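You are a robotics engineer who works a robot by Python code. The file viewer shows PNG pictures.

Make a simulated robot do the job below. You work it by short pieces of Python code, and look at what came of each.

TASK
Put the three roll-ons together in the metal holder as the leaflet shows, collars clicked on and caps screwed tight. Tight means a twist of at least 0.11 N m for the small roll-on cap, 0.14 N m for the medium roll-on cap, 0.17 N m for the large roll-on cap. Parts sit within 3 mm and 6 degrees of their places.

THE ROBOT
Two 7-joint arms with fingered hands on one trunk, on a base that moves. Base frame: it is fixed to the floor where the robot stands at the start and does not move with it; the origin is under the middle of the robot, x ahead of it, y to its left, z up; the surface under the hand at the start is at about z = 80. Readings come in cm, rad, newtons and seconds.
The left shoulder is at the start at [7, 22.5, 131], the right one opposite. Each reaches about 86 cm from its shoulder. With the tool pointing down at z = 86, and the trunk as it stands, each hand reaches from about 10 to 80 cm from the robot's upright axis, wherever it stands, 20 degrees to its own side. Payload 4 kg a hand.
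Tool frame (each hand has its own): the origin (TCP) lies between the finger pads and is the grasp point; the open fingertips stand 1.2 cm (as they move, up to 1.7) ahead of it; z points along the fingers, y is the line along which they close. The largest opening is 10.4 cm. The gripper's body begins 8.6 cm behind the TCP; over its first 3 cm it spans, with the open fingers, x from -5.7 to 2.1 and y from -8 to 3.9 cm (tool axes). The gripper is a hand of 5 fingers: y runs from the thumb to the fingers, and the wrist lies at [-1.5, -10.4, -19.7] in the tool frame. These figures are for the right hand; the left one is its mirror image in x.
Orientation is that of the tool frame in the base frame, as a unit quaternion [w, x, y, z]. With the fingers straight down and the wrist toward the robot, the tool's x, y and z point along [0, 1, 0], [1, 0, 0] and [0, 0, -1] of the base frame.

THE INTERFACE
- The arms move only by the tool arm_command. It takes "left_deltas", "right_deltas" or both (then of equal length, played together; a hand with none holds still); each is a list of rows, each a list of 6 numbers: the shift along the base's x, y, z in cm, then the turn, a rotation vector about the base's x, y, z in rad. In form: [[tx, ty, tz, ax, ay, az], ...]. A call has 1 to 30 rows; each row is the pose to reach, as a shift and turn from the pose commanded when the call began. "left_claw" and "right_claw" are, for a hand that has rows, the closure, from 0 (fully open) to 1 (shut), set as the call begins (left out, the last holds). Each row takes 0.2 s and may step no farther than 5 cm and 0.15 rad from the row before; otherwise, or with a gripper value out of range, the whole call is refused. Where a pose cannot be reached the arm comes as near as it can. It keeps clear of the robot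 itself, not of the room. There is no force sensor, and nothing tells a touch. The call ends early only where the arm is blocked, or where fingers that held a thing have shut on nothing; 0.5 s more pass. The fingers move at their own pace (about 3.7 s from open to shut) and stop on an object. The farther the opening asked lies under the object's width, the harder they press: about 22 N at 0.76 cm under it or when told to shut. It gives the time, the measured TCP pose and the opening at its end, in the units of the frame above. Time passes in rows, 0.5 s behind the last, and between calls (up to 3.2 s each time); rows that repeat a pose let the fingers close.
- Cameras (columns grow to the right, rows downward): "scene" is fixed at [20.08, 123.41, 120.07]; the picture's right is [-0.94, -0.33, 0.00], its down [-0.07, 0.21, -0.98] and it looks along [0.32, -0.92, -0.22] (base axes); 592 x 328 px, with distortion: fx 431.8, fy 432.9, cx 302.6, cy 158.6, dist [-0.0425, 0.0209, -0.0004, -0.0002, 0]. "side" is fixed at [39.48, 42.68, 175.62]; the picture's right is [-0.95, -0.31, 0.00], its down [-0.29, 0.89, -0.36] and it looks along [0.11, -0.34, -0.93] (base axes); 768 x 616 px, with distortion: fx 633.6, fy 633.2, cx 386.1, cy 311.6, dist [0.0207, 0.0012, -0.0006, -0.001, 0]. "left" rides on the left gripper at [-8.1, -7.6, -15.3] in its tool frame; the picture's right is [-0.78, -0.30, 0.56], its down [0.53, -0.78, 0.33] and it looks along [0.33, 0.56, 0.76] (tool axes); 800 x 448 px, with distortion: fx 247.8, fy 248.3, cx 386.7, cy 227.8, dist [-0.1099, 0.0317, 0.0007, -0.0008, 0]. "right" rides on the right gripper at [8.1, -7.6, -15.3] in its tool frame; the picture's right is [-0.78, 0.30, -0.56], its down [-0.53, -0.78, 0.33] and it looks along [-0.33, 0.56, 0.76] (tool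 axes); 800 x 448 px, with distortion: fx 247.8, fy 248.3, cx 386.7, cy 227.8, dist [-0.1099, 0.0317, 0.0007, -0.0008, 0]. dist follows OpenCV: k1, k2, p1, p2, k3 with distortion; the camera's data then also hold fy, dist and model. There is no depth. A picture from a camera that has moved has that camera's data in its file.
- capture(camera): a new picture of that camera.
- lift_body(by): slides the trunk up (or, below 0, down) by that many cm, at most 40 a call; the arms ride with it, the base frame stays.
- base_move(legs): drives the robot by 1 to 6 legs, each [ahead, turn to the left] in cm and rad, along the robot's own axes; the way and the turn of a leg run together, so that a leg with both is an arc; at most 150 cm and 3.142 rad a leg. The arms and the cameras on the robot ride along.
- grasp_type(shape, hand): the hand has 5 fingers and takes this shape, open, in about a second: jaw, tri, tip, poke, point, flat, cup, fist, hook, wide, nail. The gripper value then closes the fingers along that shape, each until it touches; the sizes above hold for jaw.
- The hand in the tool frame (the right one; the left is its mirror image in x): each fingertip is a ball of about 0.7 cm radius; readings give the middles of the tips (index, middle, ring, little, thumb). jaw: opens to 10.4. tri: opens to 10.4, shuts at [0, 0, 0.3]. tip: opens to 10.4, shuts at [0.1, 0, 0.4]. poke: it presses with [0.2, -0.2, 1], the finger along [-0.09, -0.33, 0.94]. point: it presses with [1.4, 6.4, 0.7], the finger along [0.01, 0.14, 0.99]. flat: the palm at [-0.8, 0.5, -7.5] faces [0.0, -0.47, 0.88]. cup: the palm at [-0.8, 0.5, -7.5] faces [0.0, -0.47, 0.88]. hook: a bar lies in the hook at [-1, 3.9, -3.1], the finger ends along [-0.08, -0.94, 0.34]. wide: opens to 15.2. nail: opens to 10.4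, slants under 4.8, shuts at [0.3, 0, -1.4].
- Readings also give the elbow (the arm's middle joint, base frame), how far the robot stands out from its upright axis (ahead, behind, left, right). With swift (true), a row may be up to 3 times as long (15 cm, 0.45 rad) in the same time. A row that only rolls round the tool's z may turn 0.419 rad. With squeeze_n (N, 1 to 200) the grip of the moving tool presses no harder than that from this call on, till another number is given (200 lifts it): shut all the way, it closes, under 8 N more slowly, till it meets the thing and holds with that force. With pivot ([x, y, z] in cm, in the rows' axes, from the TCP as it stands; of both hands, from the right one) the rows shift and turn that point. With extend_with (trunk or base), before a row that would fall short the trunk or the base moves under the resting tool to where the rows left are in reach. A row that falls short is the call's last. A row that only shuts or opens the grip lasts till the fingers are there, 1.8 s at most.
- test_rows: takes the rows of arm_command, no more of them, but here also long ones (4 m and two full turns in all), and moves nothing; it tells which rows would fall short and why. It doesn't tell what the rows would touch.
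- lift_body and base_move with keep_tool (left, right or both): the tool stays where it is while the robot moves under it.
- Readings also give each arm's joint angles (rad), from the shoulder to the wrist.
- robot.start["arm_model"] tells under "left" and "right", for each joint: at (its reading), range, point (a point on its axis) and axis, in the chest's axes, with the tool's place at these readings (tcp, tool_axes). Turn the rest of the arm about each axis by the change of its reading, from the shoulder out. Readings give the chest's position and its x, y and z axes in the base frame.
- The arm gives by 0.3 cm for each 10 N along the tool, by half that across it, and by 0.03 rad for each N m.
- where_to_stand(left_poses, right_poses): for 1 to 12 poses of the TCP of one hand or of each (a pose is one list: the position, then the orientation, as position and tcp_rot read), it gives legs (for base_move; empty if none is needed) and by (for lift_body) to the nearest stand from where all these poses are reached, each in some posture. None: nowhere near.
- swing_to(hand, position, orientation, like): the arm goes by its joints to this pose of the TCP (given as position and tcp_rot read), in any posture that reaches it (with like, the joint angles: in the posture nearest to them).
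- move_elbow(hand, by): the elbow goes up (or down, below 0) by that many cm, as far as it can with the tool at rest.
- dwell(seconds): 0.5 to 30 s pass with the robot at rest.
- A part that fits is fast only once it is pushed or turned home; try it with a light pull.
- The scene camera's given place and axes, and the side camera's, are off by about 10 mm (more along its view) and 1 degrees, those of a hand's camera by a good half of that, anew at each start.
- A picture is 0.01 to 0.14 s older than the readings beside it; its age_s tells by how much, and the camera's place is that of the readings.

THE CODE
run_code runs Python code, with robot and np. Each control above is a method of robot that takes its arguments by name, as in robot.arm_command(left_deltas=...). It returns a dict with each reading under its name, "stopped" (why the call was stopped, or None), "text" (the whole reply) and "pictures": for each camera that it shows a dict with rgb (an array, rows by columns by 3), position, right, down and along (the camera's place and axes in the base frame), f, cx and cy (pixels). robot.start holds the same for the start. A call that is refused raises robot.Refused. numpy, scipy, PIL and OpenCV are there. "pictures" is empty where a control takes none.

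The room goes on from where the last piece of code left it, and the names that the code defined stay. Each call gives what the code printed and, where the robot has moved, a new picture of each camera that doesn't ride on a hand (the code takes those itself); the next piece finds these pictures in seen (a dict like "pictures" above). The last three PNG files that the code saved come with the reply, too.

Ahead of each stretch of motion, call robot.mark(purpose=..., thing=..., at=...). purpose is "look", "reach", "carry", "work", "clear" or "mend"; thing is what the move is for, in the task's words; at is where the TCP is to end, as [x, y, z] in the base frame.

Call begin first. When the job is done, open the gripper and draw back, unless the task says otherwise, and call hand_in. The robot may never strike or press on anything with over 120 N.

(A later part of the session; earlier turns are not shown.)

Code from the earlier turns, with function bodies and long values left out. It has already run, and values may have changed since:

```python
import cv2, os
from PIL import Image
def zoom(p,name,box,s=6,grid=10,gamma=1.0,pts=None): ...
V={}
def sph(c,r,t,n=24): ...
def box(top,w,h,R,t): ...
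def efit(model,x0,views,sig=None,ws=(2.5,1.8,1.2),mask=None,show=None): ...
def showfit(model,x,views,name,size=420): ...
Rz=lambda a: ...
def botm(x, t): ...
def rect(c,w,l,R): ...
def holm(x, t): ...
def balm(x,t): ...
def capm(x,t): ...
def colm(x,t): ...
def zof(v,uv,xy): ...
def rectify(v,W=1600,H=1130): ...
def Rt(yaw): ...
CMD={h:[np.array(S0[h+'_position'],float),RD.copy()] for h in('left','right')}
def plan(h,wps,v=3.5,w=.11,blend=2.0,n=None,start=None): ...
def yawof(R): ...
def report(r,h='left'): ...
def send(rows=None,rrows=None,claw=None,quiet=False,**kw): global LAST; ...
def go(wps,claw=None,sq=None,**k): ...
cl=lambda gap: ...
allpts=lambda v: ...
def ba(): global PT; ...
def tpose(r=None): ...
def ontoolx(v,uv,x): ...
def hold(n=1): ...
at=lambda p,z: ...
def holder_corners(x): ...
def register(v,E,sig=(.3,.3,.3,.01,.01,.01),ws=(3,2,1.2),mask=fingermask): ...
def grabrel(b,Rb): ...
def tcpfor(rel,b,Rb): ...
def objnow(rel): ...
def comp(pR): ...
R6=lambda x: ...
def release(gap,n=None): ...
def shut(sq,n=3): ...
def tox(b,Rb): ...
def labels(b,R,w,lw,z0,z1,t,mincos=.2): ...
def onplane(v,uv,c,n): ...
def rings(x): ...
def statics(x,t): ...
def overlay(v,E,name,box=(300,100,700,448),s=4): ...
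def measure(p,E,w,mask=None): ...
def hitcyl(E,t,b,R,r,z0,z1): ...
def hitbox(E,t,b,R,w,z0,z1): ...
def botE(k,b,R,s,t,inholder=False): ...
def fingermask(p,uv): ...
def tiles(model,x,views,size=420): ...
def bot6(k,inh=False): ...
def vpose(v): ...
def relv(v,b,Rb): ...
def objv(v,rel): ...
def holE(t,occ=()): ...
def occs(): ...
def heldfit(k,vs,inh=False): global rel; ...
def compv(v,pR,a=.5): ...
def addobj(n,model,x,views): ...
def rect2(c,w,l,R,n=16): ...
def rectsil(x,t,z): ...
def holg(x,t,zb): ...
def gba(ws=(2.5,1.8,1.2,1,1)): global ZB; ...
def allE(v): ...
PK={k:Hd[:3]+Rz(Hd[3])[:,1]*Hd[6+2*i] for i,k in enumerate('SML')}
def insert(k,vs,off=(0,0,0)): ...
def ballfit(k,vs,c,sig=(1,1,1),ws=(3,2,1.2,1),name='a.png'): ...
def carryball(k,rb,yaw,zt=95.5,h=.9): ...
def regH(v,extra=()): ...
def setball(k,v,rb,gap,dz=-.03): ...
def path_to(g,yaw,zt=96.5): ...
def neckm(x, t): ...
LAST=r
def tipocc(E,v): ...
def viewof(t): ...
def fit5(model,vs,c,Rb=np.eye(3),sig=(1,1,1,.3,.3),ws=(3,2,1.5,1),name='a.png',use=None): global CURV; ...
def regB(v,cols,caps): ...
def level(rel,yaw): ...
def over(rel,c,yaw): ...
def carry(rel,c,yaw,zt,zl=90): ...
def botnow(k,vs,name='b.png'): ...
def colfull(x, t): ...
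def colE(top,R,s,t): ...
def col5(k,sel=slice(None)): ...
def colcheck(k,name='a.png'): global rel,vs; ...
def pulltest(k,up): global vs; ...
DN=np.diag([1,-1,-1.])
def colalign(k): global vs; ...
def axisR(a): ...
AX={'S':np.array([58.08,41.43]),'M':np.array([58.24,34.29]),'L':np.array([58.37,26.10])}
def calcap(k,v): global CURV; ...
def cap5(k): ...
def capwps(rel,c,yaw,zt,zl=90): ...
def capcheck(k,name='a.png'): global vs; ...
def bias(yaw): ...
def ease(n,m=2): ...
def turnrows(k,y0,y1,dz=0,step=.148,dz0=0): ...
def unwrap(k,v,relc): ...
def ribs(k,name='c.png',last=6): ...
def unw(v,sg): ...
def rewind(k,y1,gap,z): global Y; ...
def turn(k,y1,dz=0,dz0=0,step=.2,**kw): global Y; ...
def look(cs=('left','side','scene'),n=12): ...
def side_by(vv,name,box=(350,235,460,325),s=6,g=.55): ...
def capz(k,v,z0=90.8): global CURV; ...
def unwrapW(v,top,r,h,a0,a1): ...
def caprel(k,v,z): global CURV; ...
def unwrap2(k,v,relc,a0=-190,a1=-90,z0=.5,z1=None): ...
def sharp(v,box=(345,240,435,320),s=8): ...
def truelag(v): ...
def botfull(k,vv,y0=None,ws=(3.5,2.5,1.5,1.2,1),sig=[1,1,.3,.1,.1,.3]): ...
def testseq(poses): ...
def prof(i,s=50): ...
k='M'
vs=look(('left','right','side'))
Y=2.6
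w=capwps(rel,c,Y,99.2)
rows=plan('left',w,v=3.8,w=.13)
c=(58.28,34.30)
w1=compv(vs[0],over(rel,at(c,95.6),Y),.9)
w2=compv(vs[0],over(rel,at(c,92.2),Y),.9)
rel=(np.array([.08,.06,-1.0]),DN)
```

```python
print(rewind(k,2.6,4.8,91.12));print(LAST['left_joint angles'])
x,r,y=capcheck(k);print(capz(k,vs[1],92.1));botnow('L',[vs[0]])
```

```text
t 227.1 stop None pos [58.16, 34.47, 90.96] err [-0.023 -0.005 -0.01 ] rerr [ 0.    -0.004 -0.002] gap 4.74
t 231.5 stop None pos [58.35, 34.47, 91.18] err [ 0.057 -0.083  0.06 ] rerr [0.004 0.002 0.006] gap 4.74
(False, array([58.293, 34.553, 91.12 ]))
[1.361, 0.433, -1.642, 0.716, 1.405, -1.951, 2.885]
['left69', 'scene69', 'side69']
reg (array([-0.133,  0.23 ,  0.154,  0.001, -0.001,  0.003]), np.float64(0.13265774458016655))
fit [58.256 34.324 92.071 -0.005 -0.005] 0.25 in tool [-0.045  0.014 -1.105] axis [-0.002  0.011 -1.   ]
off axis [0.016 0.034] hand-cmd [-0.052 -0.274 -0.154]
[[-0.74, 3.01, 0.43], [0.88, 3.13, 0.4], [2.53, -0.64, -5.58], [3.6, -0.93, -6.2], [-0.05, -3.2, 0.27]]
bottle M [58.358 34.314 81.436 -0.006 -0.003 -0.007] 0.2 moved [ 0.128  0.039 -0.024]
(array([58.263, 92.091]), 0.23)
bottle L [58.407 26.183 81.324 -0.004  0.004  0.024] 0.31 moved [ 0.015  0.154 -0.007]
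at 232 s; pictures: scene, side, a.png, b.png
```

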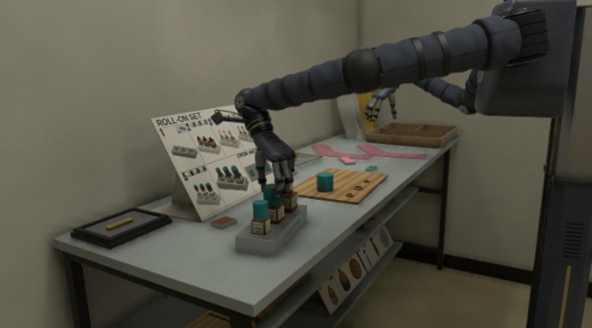

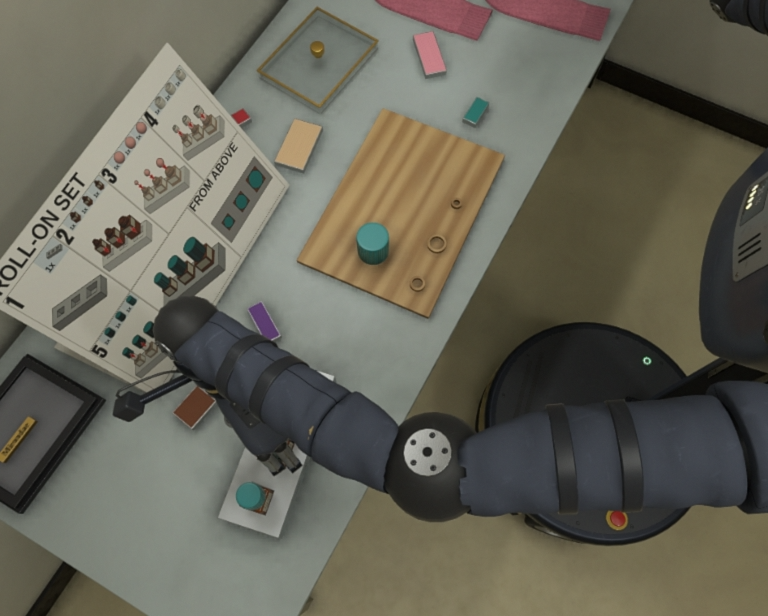

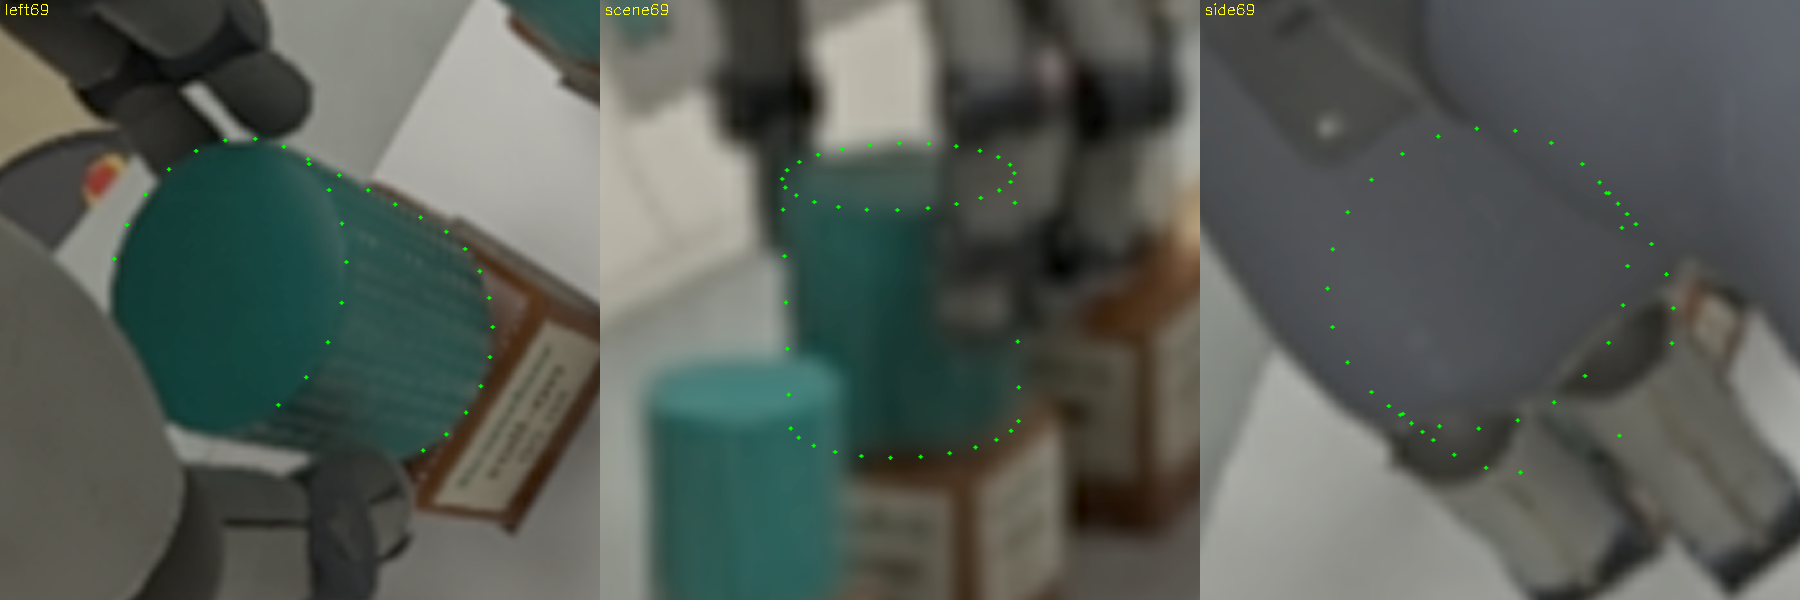

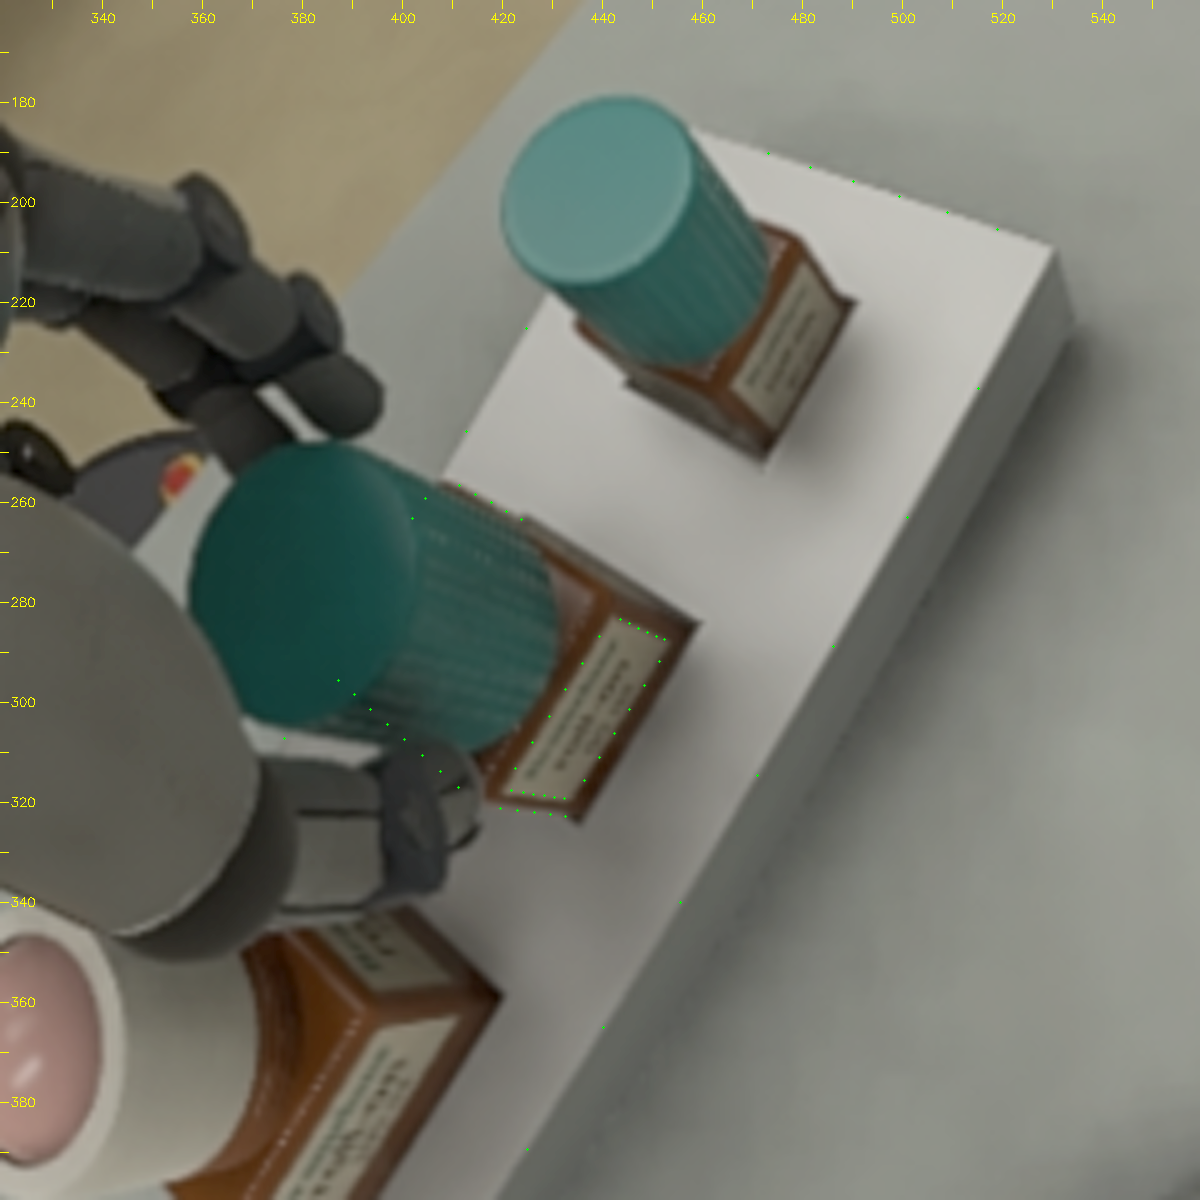

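```python
shut(14,0);vA=look(('left',))[0];regH(vA)
rel=(np.array([.0,.06,-1.0]),DN)
turn(k,-1.0,dz=-.17,dz0=-.08,step=.22)
x,r,y=capcheck(k);print(capz(k,vs[1],91.9),truelag(vs[0]),LAST['left_joint angles'])
side_by([vA,vs[0]],'c.png',(335,215,455,335),7)
```

```text
t 233.0 stop None pos [58.38, 34.45, 91.14] err [ 0.087 -0.103  0.02 ] rerr [0.004 0.002 0.002] gap 3.48
[[-0.86, 2.35, 0.4], [0.95, 2.35, 0.29], [2.53, -0.69, -6.1], [3.6, -0.78, -6.6], [-0.04, -2.55, 0.31]]
['left70']
t 237.1 stop None pos [58.33, 34.33, 90.8] err [ 0.099 -0.022 -0.07 ] rerr [0.    0.    0.005] gap 3.49
['left71', 'scene71', 'side71']
reg (array([-0.099, -0.088,  0.04 ,  0.001, -0.002,  0.001]), np.float64(0.10517163430318235))
fit [58.091 34.246 92.144 -0.001 -0.002] 0.22 in tool [-0.155 -0.002 -1.278] axis [ 0.003 -0.001 -1.   ]
off axis [-0.149 -0.044] hand-cmd [-0.004 -0.022 -0.003]
[[-0.74, 2.27, 0.41], [0.95, 2.35, 0.29], [2.54, -0.44, -6.43], [3.68, -0.48, -7.0], [-0.23, -2.53, 0.28]]
bottle M [58.187 34.173 81.437 -0.006 -0.003 -0.033] 0.3 moved [-0.043 -0.102 -0.05 ]
(array([58.31 , 92.016]), 0.18) [ 1.1 -4.2  4.1] [1.395, 1.035, -1.756, 1.3, 2.161, -0.798, -1.049]
at 237 s; pictures: scene, side, a.png, b.png, c.png
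```

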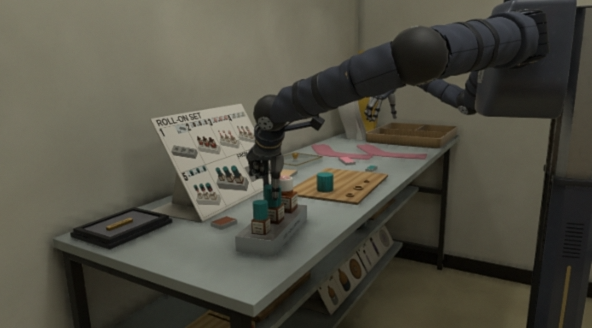

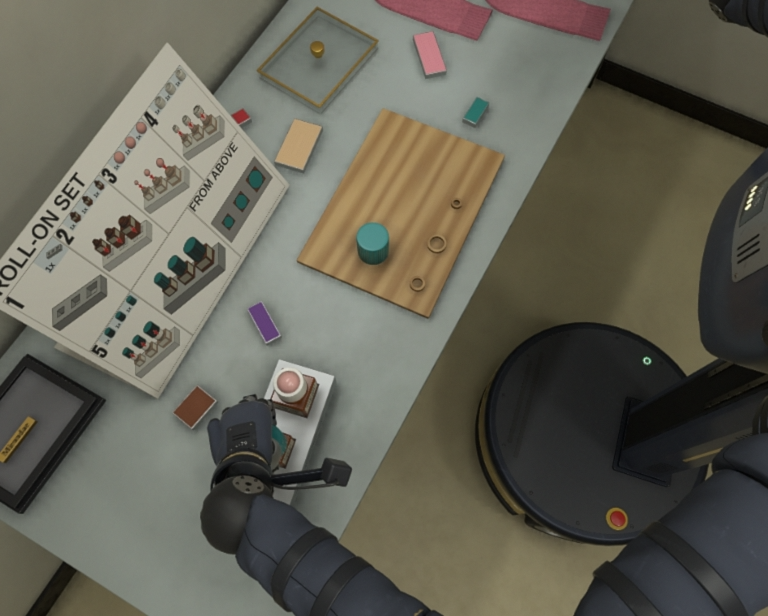

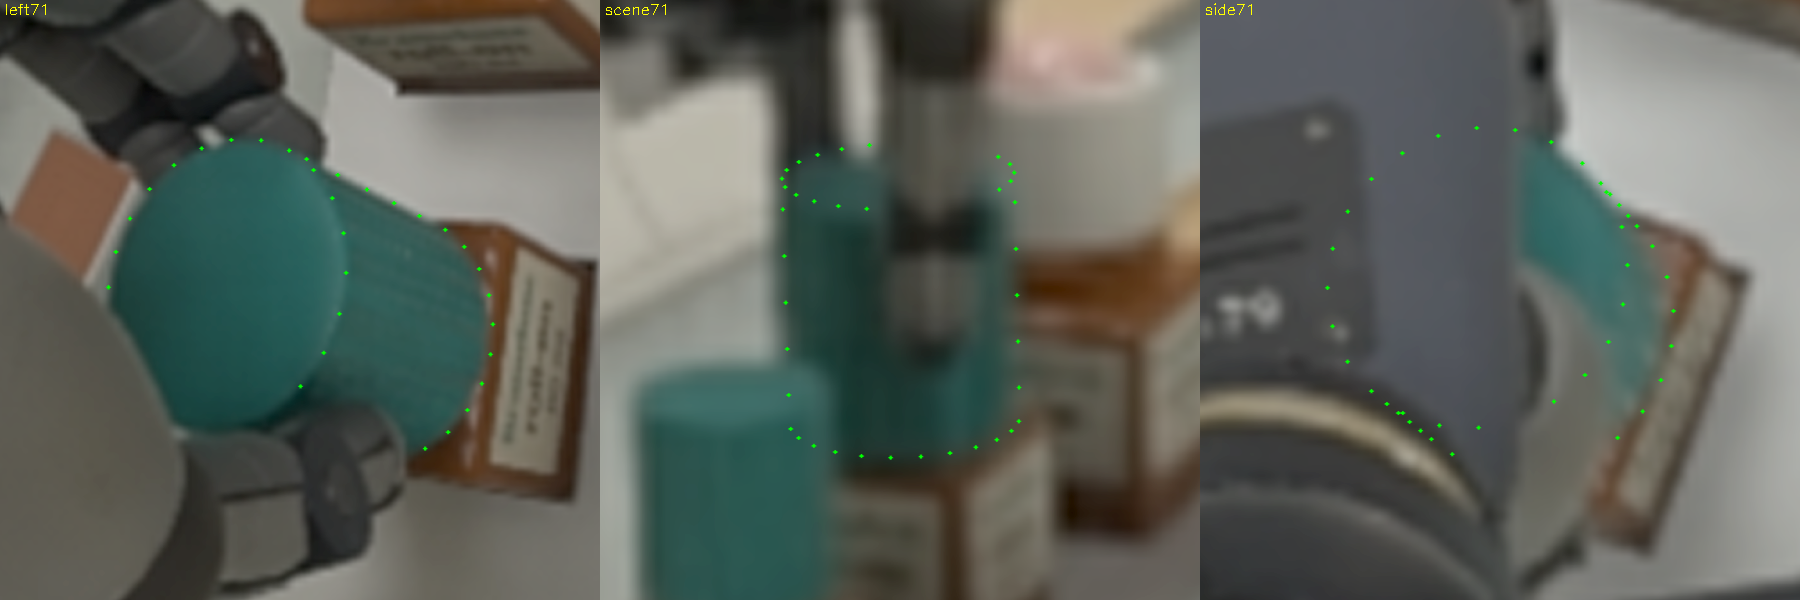

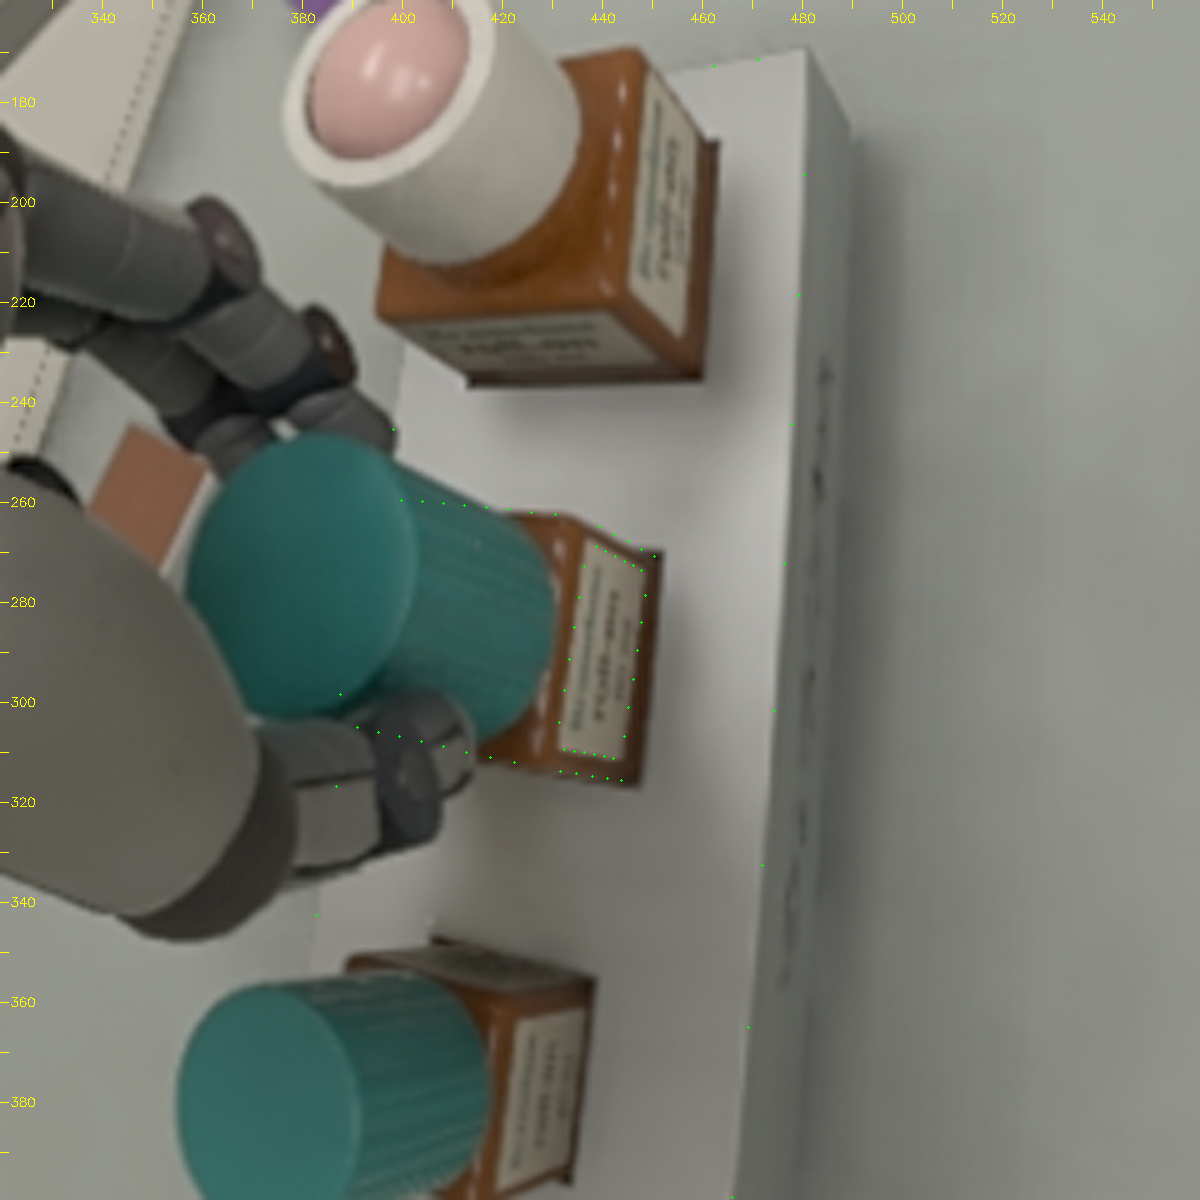

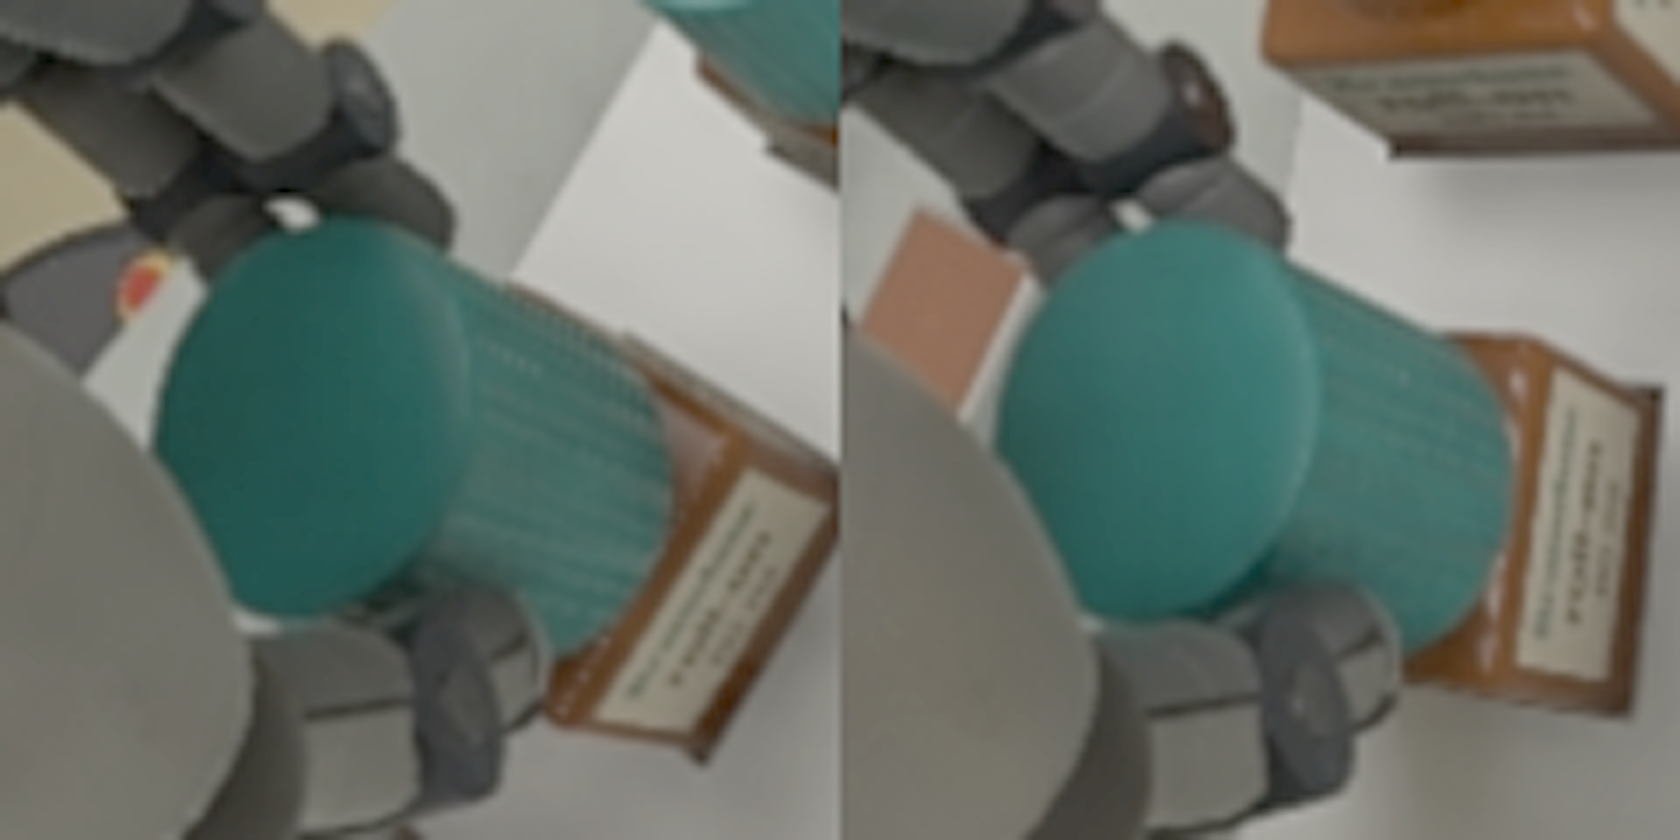

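```python
side_by(['scene67','scene68','scene69','scene71'],'a.png',(255,175,295,225),11)
ims=[]
for v,z in [('left67',92.3),('left68',92.1),('left69',92.1),('left70',92.1),('left71',92.0)]:
    rr,x,e=caprel(k,v,z);print(v,rr[0],x,e,truelag(v))
    im=unwrap2(k,v,rr);ims.append(np.clip(128+2500*cv2.GaussianBlur(im,(0,0),sigmaX=1,sigmaY=4),0,255).astype(np.uint8))
Image.fromarray(cv2.resize(np.vstack([np.vstack([i,0*i[:2]]) for i in ims]),None,fx=3,fy=2.2)).save('c.png')
d=np.abs(V['side71']['rgb'].astype(float)-V['side65']['rgb']).sum(-1);zoom(np.dstack([np.clip(d*3,0,255).astype(np.uint8)]*3),'b.png',(200,340,360,550),4)
```

```text
left67 [ 0.056  0.05  -1.039] [58.227 34.268 92.296 -0.    -0.   ] 0.35 [-0.8  2.   0.7]
left68 [ 0.018  0.102 -0.959] [58.168 34.234 92.105 -0.     0.001] 0.15 [-3.6 -7.3  1.6]
left69 [-0.052 -0.01  -1.132] [58.28  34.317 92.099 -0.001 -0.002] 0.23 [2.  3.1 5.8]
left70 [-0.141  0.113 -1.172] [58.248 34.451 92.104  0.001 -0.   ] 0.57 [1.5 1.8 2.9]
left71 [-0.105  0.06  -1.152] [58.167 34.221 92.019  0.     0.   ] 0.19 [ 1.1 -4.2  4.1]
at 237 s; pictures: a.png, c.png, b.png
```

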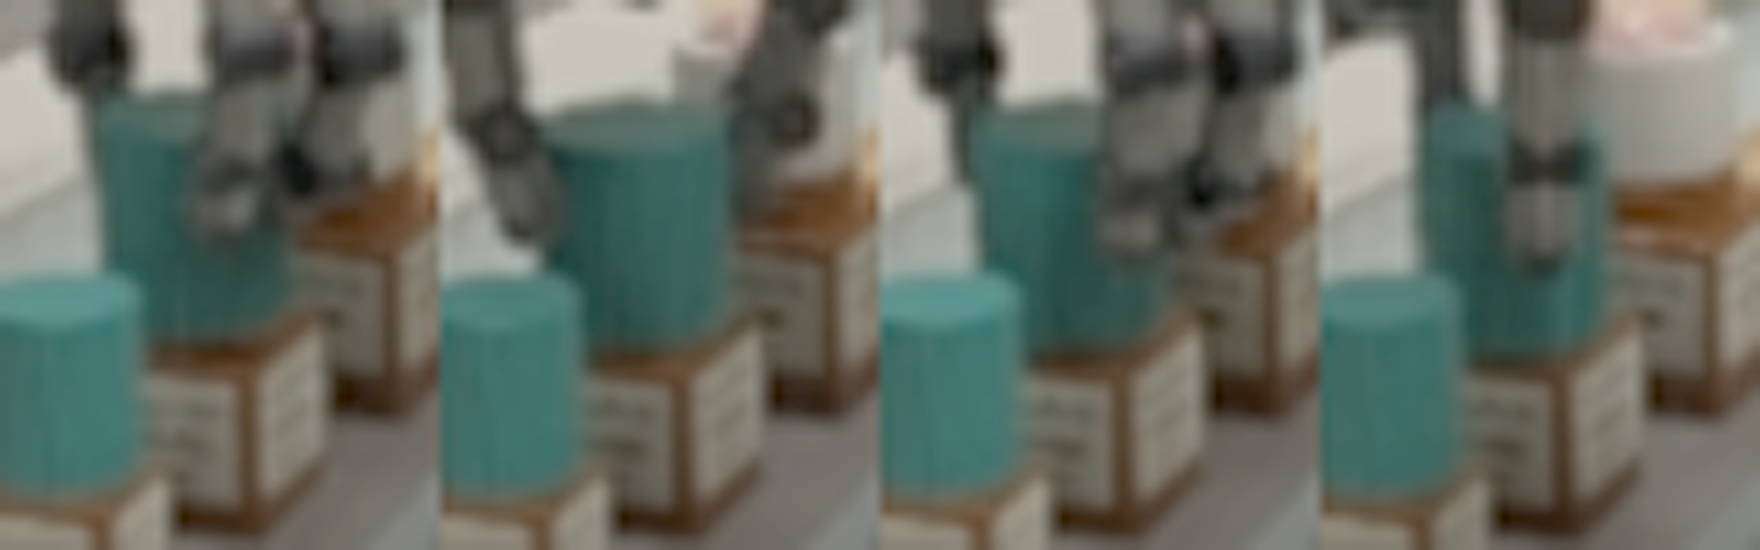

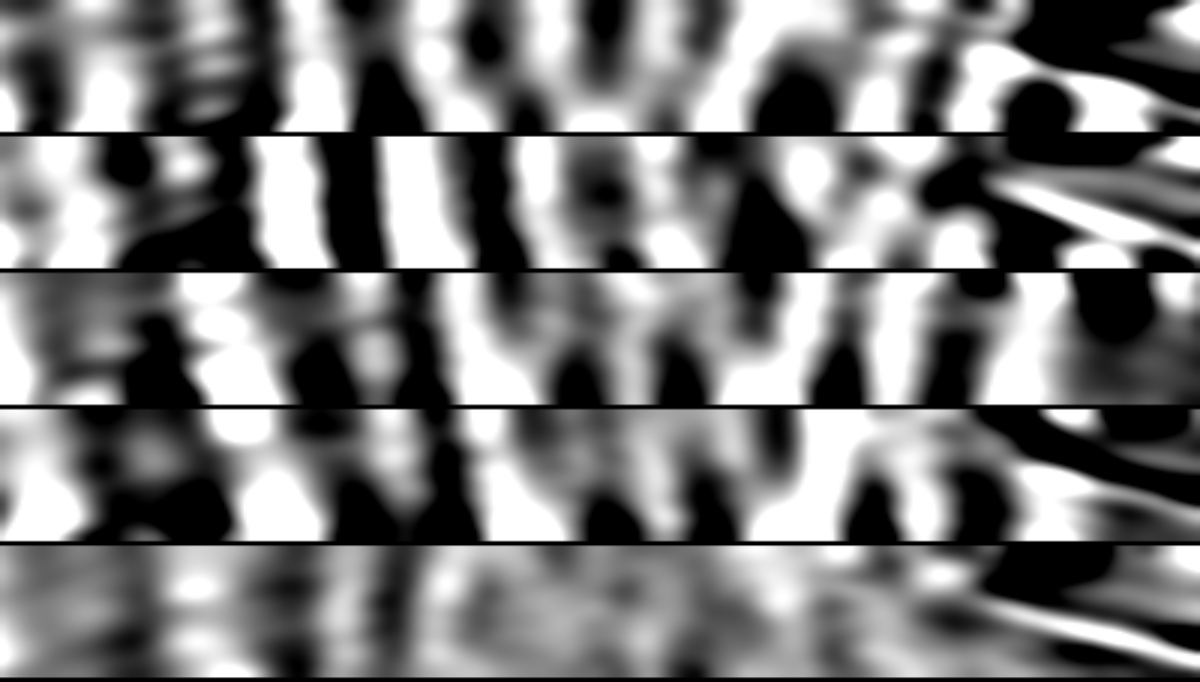

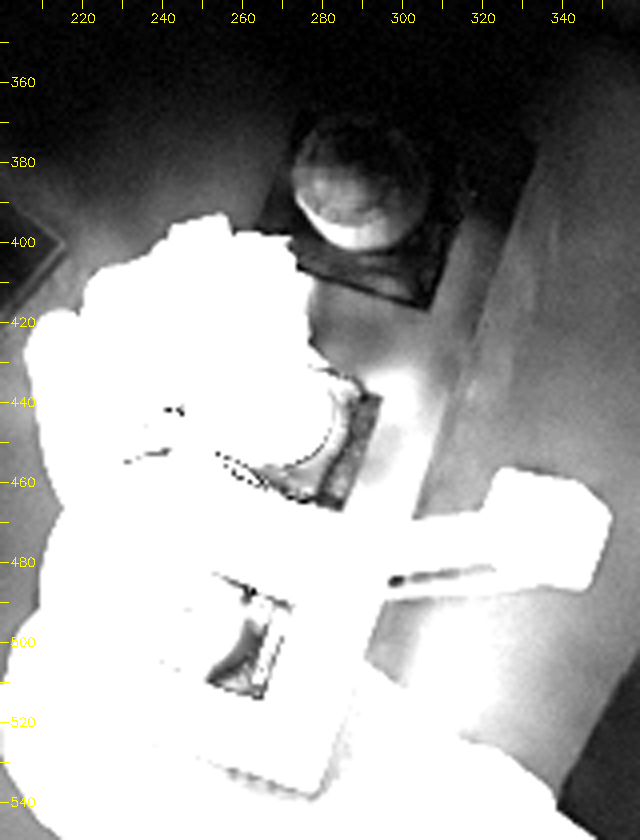

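```python
turn(k,-1.42,dz=0,step=.11,claw=1,squeeze_n=20)
x,r,y=capcheck(k);print(capz(k,vs[1],91.9),truelag(vs[0]),LAST['left_joint angles'])
side_by([vA,'left71',vs[0]],'c.png',(335,215,455,335),5)
```

```text
t 238.6 stop None pos [58.11, 34.44, 90.88] err [-0.117  0.061  0.01 ] rerr [-0.002 -0.002 -0.001] gap 3.22
['left72', 'scene72', 'side72']
reg (array([-0.046,  0.07 ,  0.062, -0.001, -0.001,  0.001]), np.float64(0.09044165403282098))
fit [58.169 34.251 91.831  0.006 -0.006] 0.22 in tool [-0.105  0.141 -1.157] axis [-0.002  0.007 -1.   ]
off axis [-0.071 -0.039] hand-cmd [ 0.031  0.026 -0.196]
[[-0.9, 2.31, 0.36], [0.95, 2.35, 0.29], [2.54, -0.44, -6.43], [3.68, -0.48, -7.0], [-0.1, -2.49, 0.26]]
bottle M [58.229 34.275 81.436 -0.007 -0.003  0.016] 0.63 moved [-0.     0.    -0.001]
(array([58.239, 91.553]), 0.39) [-1.1 -5.6  0.1] [1.335, 0.902, -1.641, 1.038, 2.253, -1.161, -1.524]
at 239 s; pictures: scene, side, a.png, b.png, c.png
```

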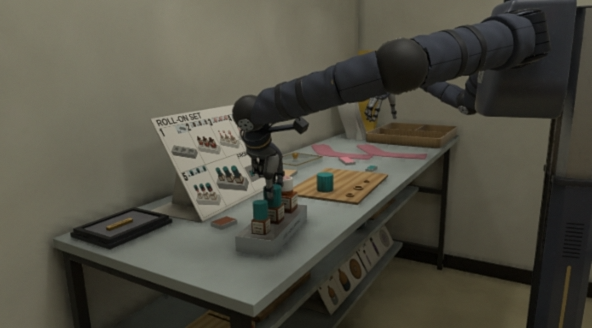

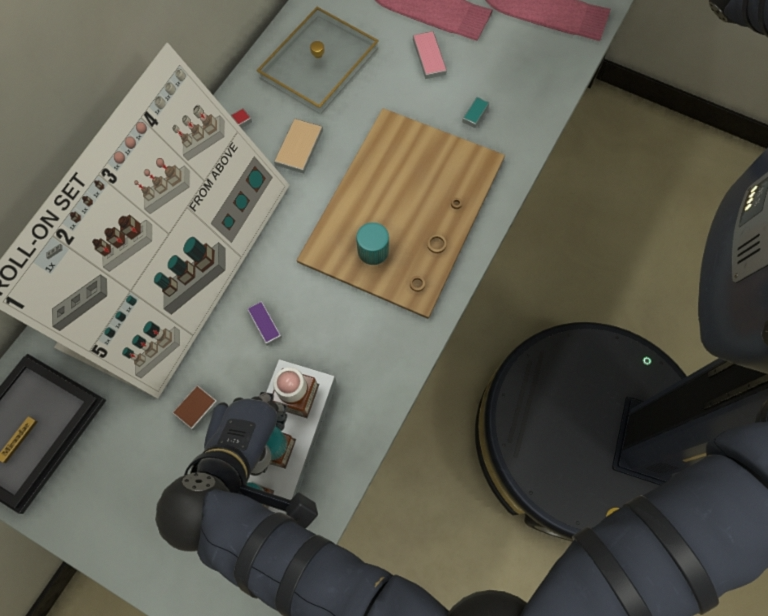

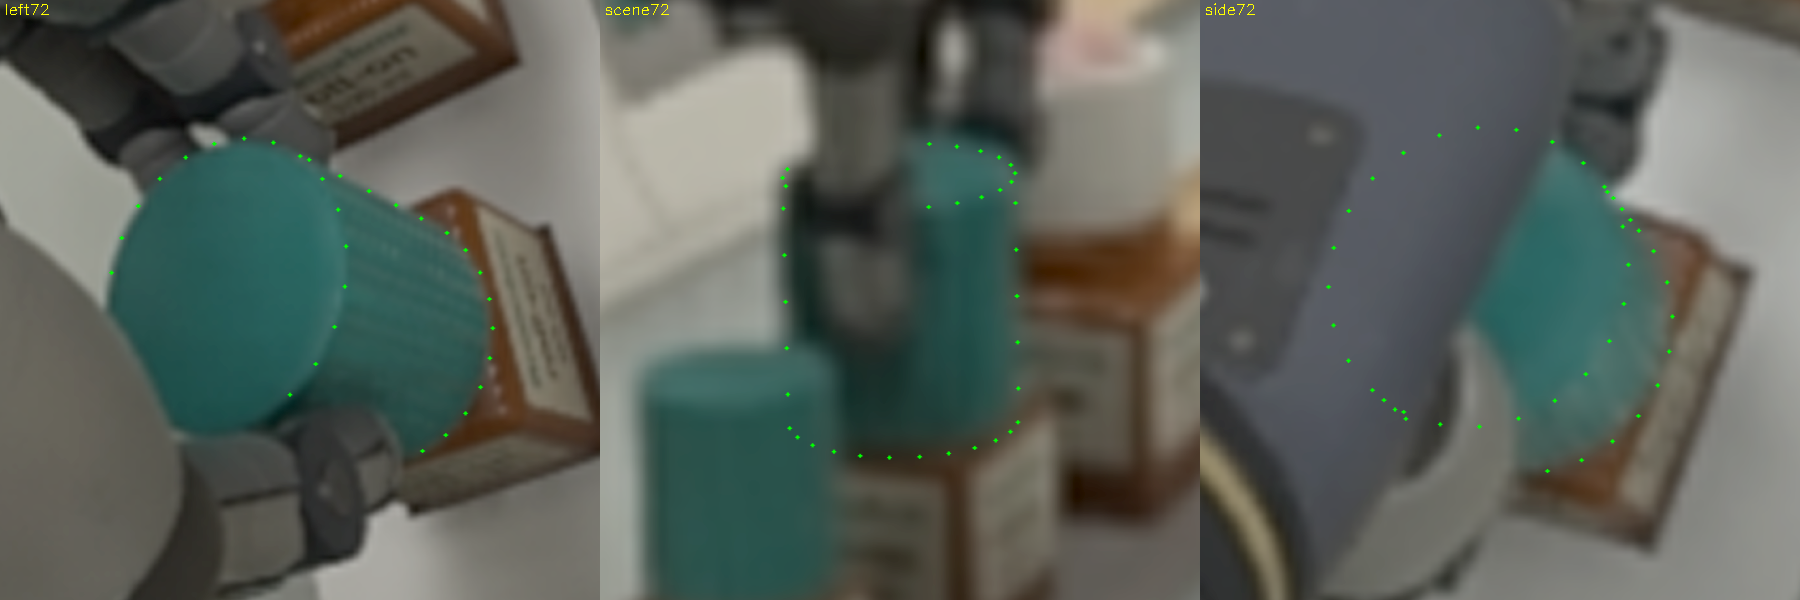

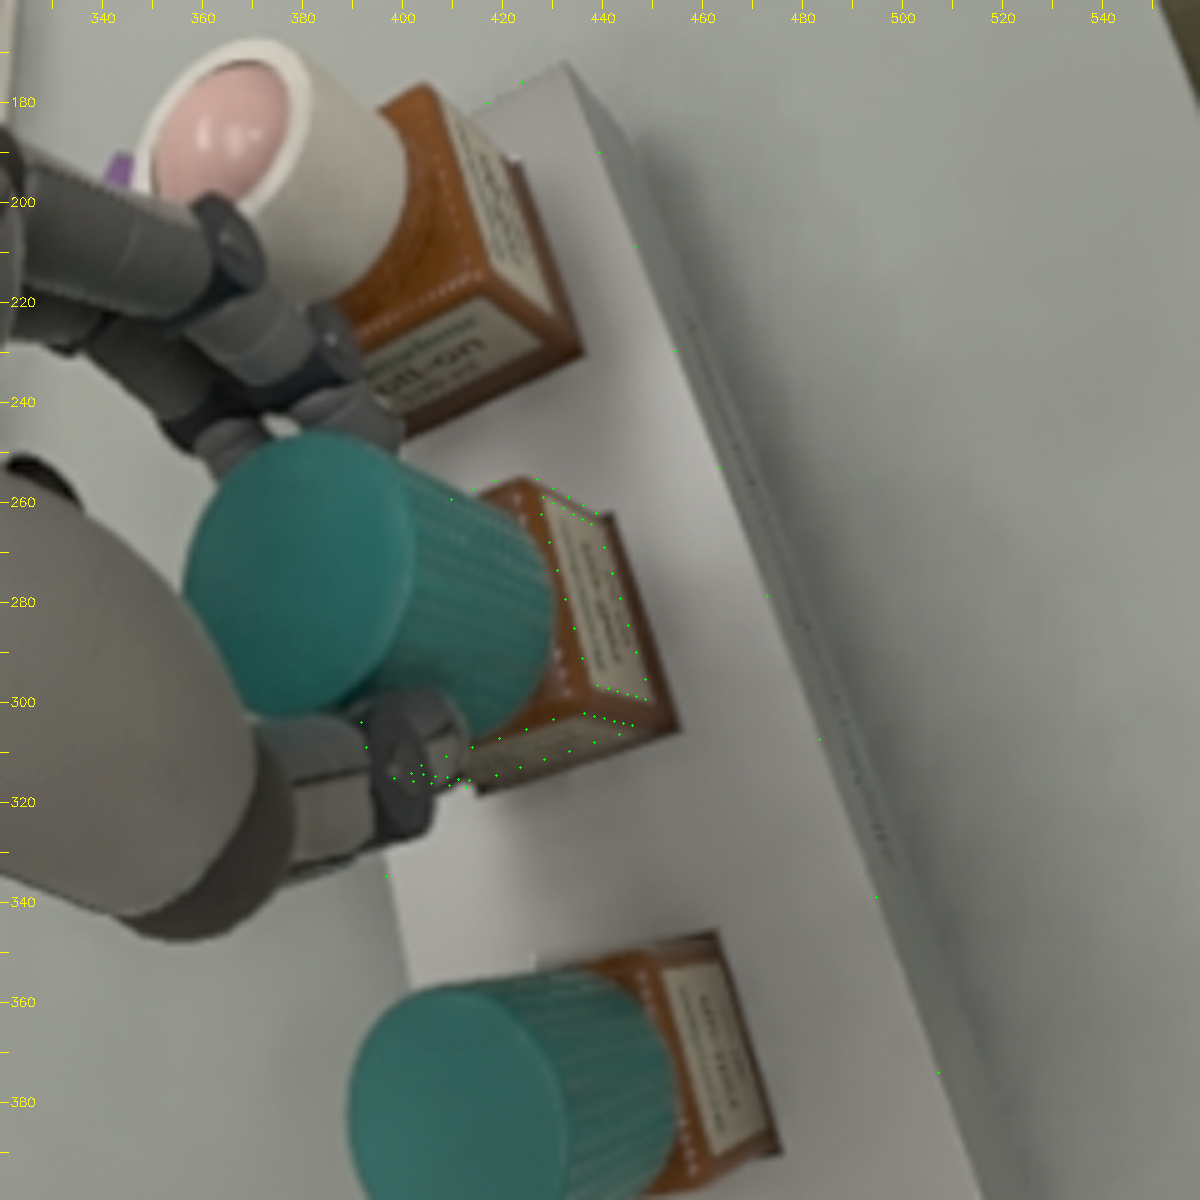

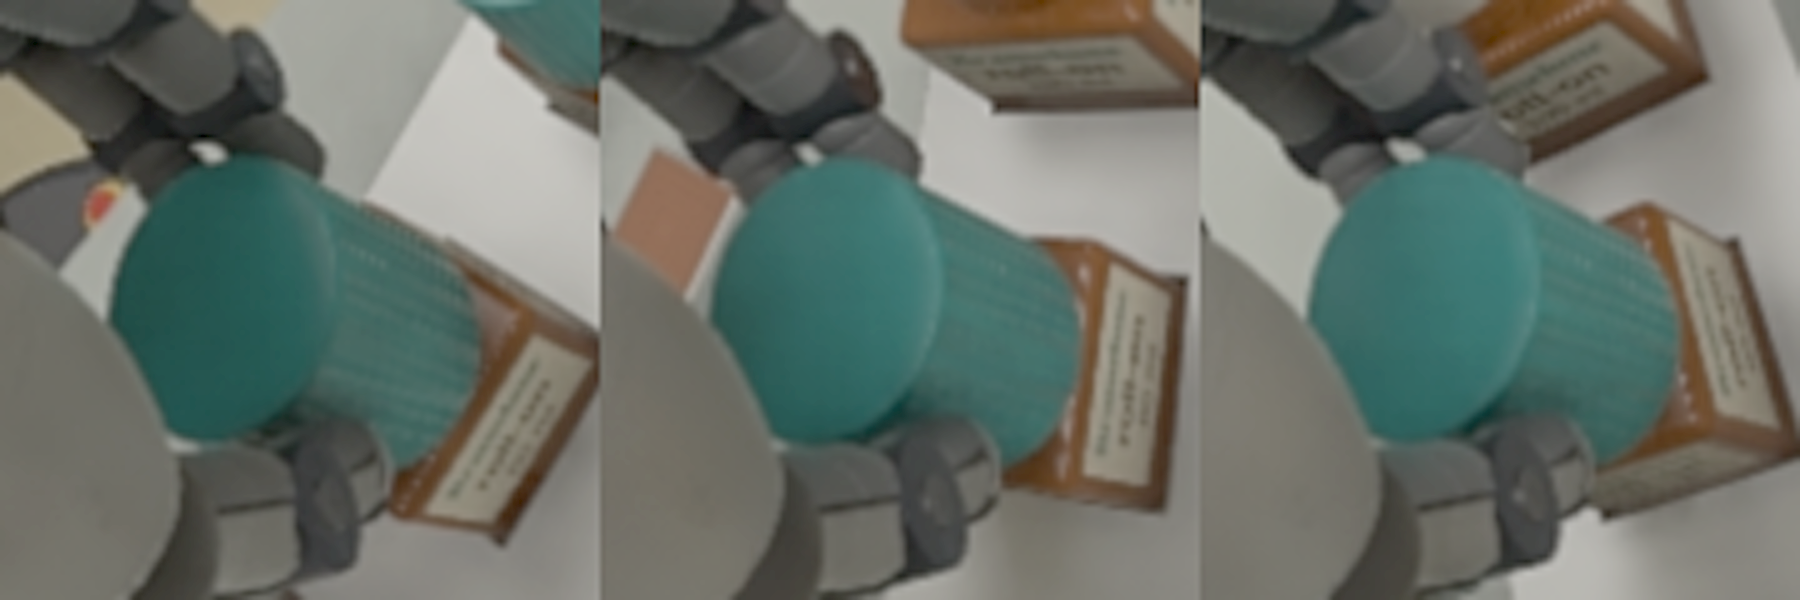

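```python
turn(k,-1.93,dz=-.025,step=.15)
x,r,y=capcheck(k);print(capz(k,vs[1],91.9),truelag(vs[0]),LAST['left_joint angles'])
side_by([vA,'left72',vs[0]],'c.png',(335,215,455,335),5)
```

```text
t 239.9 stop None pos [58.24, 34.44, 90.76] err [ 0.002  0.029 -0.085] rerr [-0.001 -0.004  0.005] gap 3.22
['left73', 'scene73', 'side73']
reg (array([-0.108,  0.004,  0.054, -0.001,  0.   ,  0.002]), np.float64(0.07141503134255459))
fit [58.145 34.324 92.022 -0.     0.017] 0.24 in tool [-0.18   0.049 -1.244] axis [ 0.024 -0.008 -1.   ]
off axis [-0.095  0.034] hand-cmd [ 0.103 -0.104 -0.065]
[[-0.9, 2.31, 0.36], [1.01, 2.25, 0.31], [2.54, -0.44, -6.43], [3.68, -0.48, -7.0], [-0.34, -2.55, 0.28]]
bottle M [58.19  34.29  81.436 -0.006 -0.003 -0.009] 0.19 moved [-0.039  0.015 -0.026]
(array([58.16 , 91.877]), 0.23) [-0.9 -8.5  6.3] [1.342, 0.674, -1.639, 0.668, 2.225, -1.559, -2.021]
at 240 s; pictures: scene, side, a.png, b.png, c.png
```

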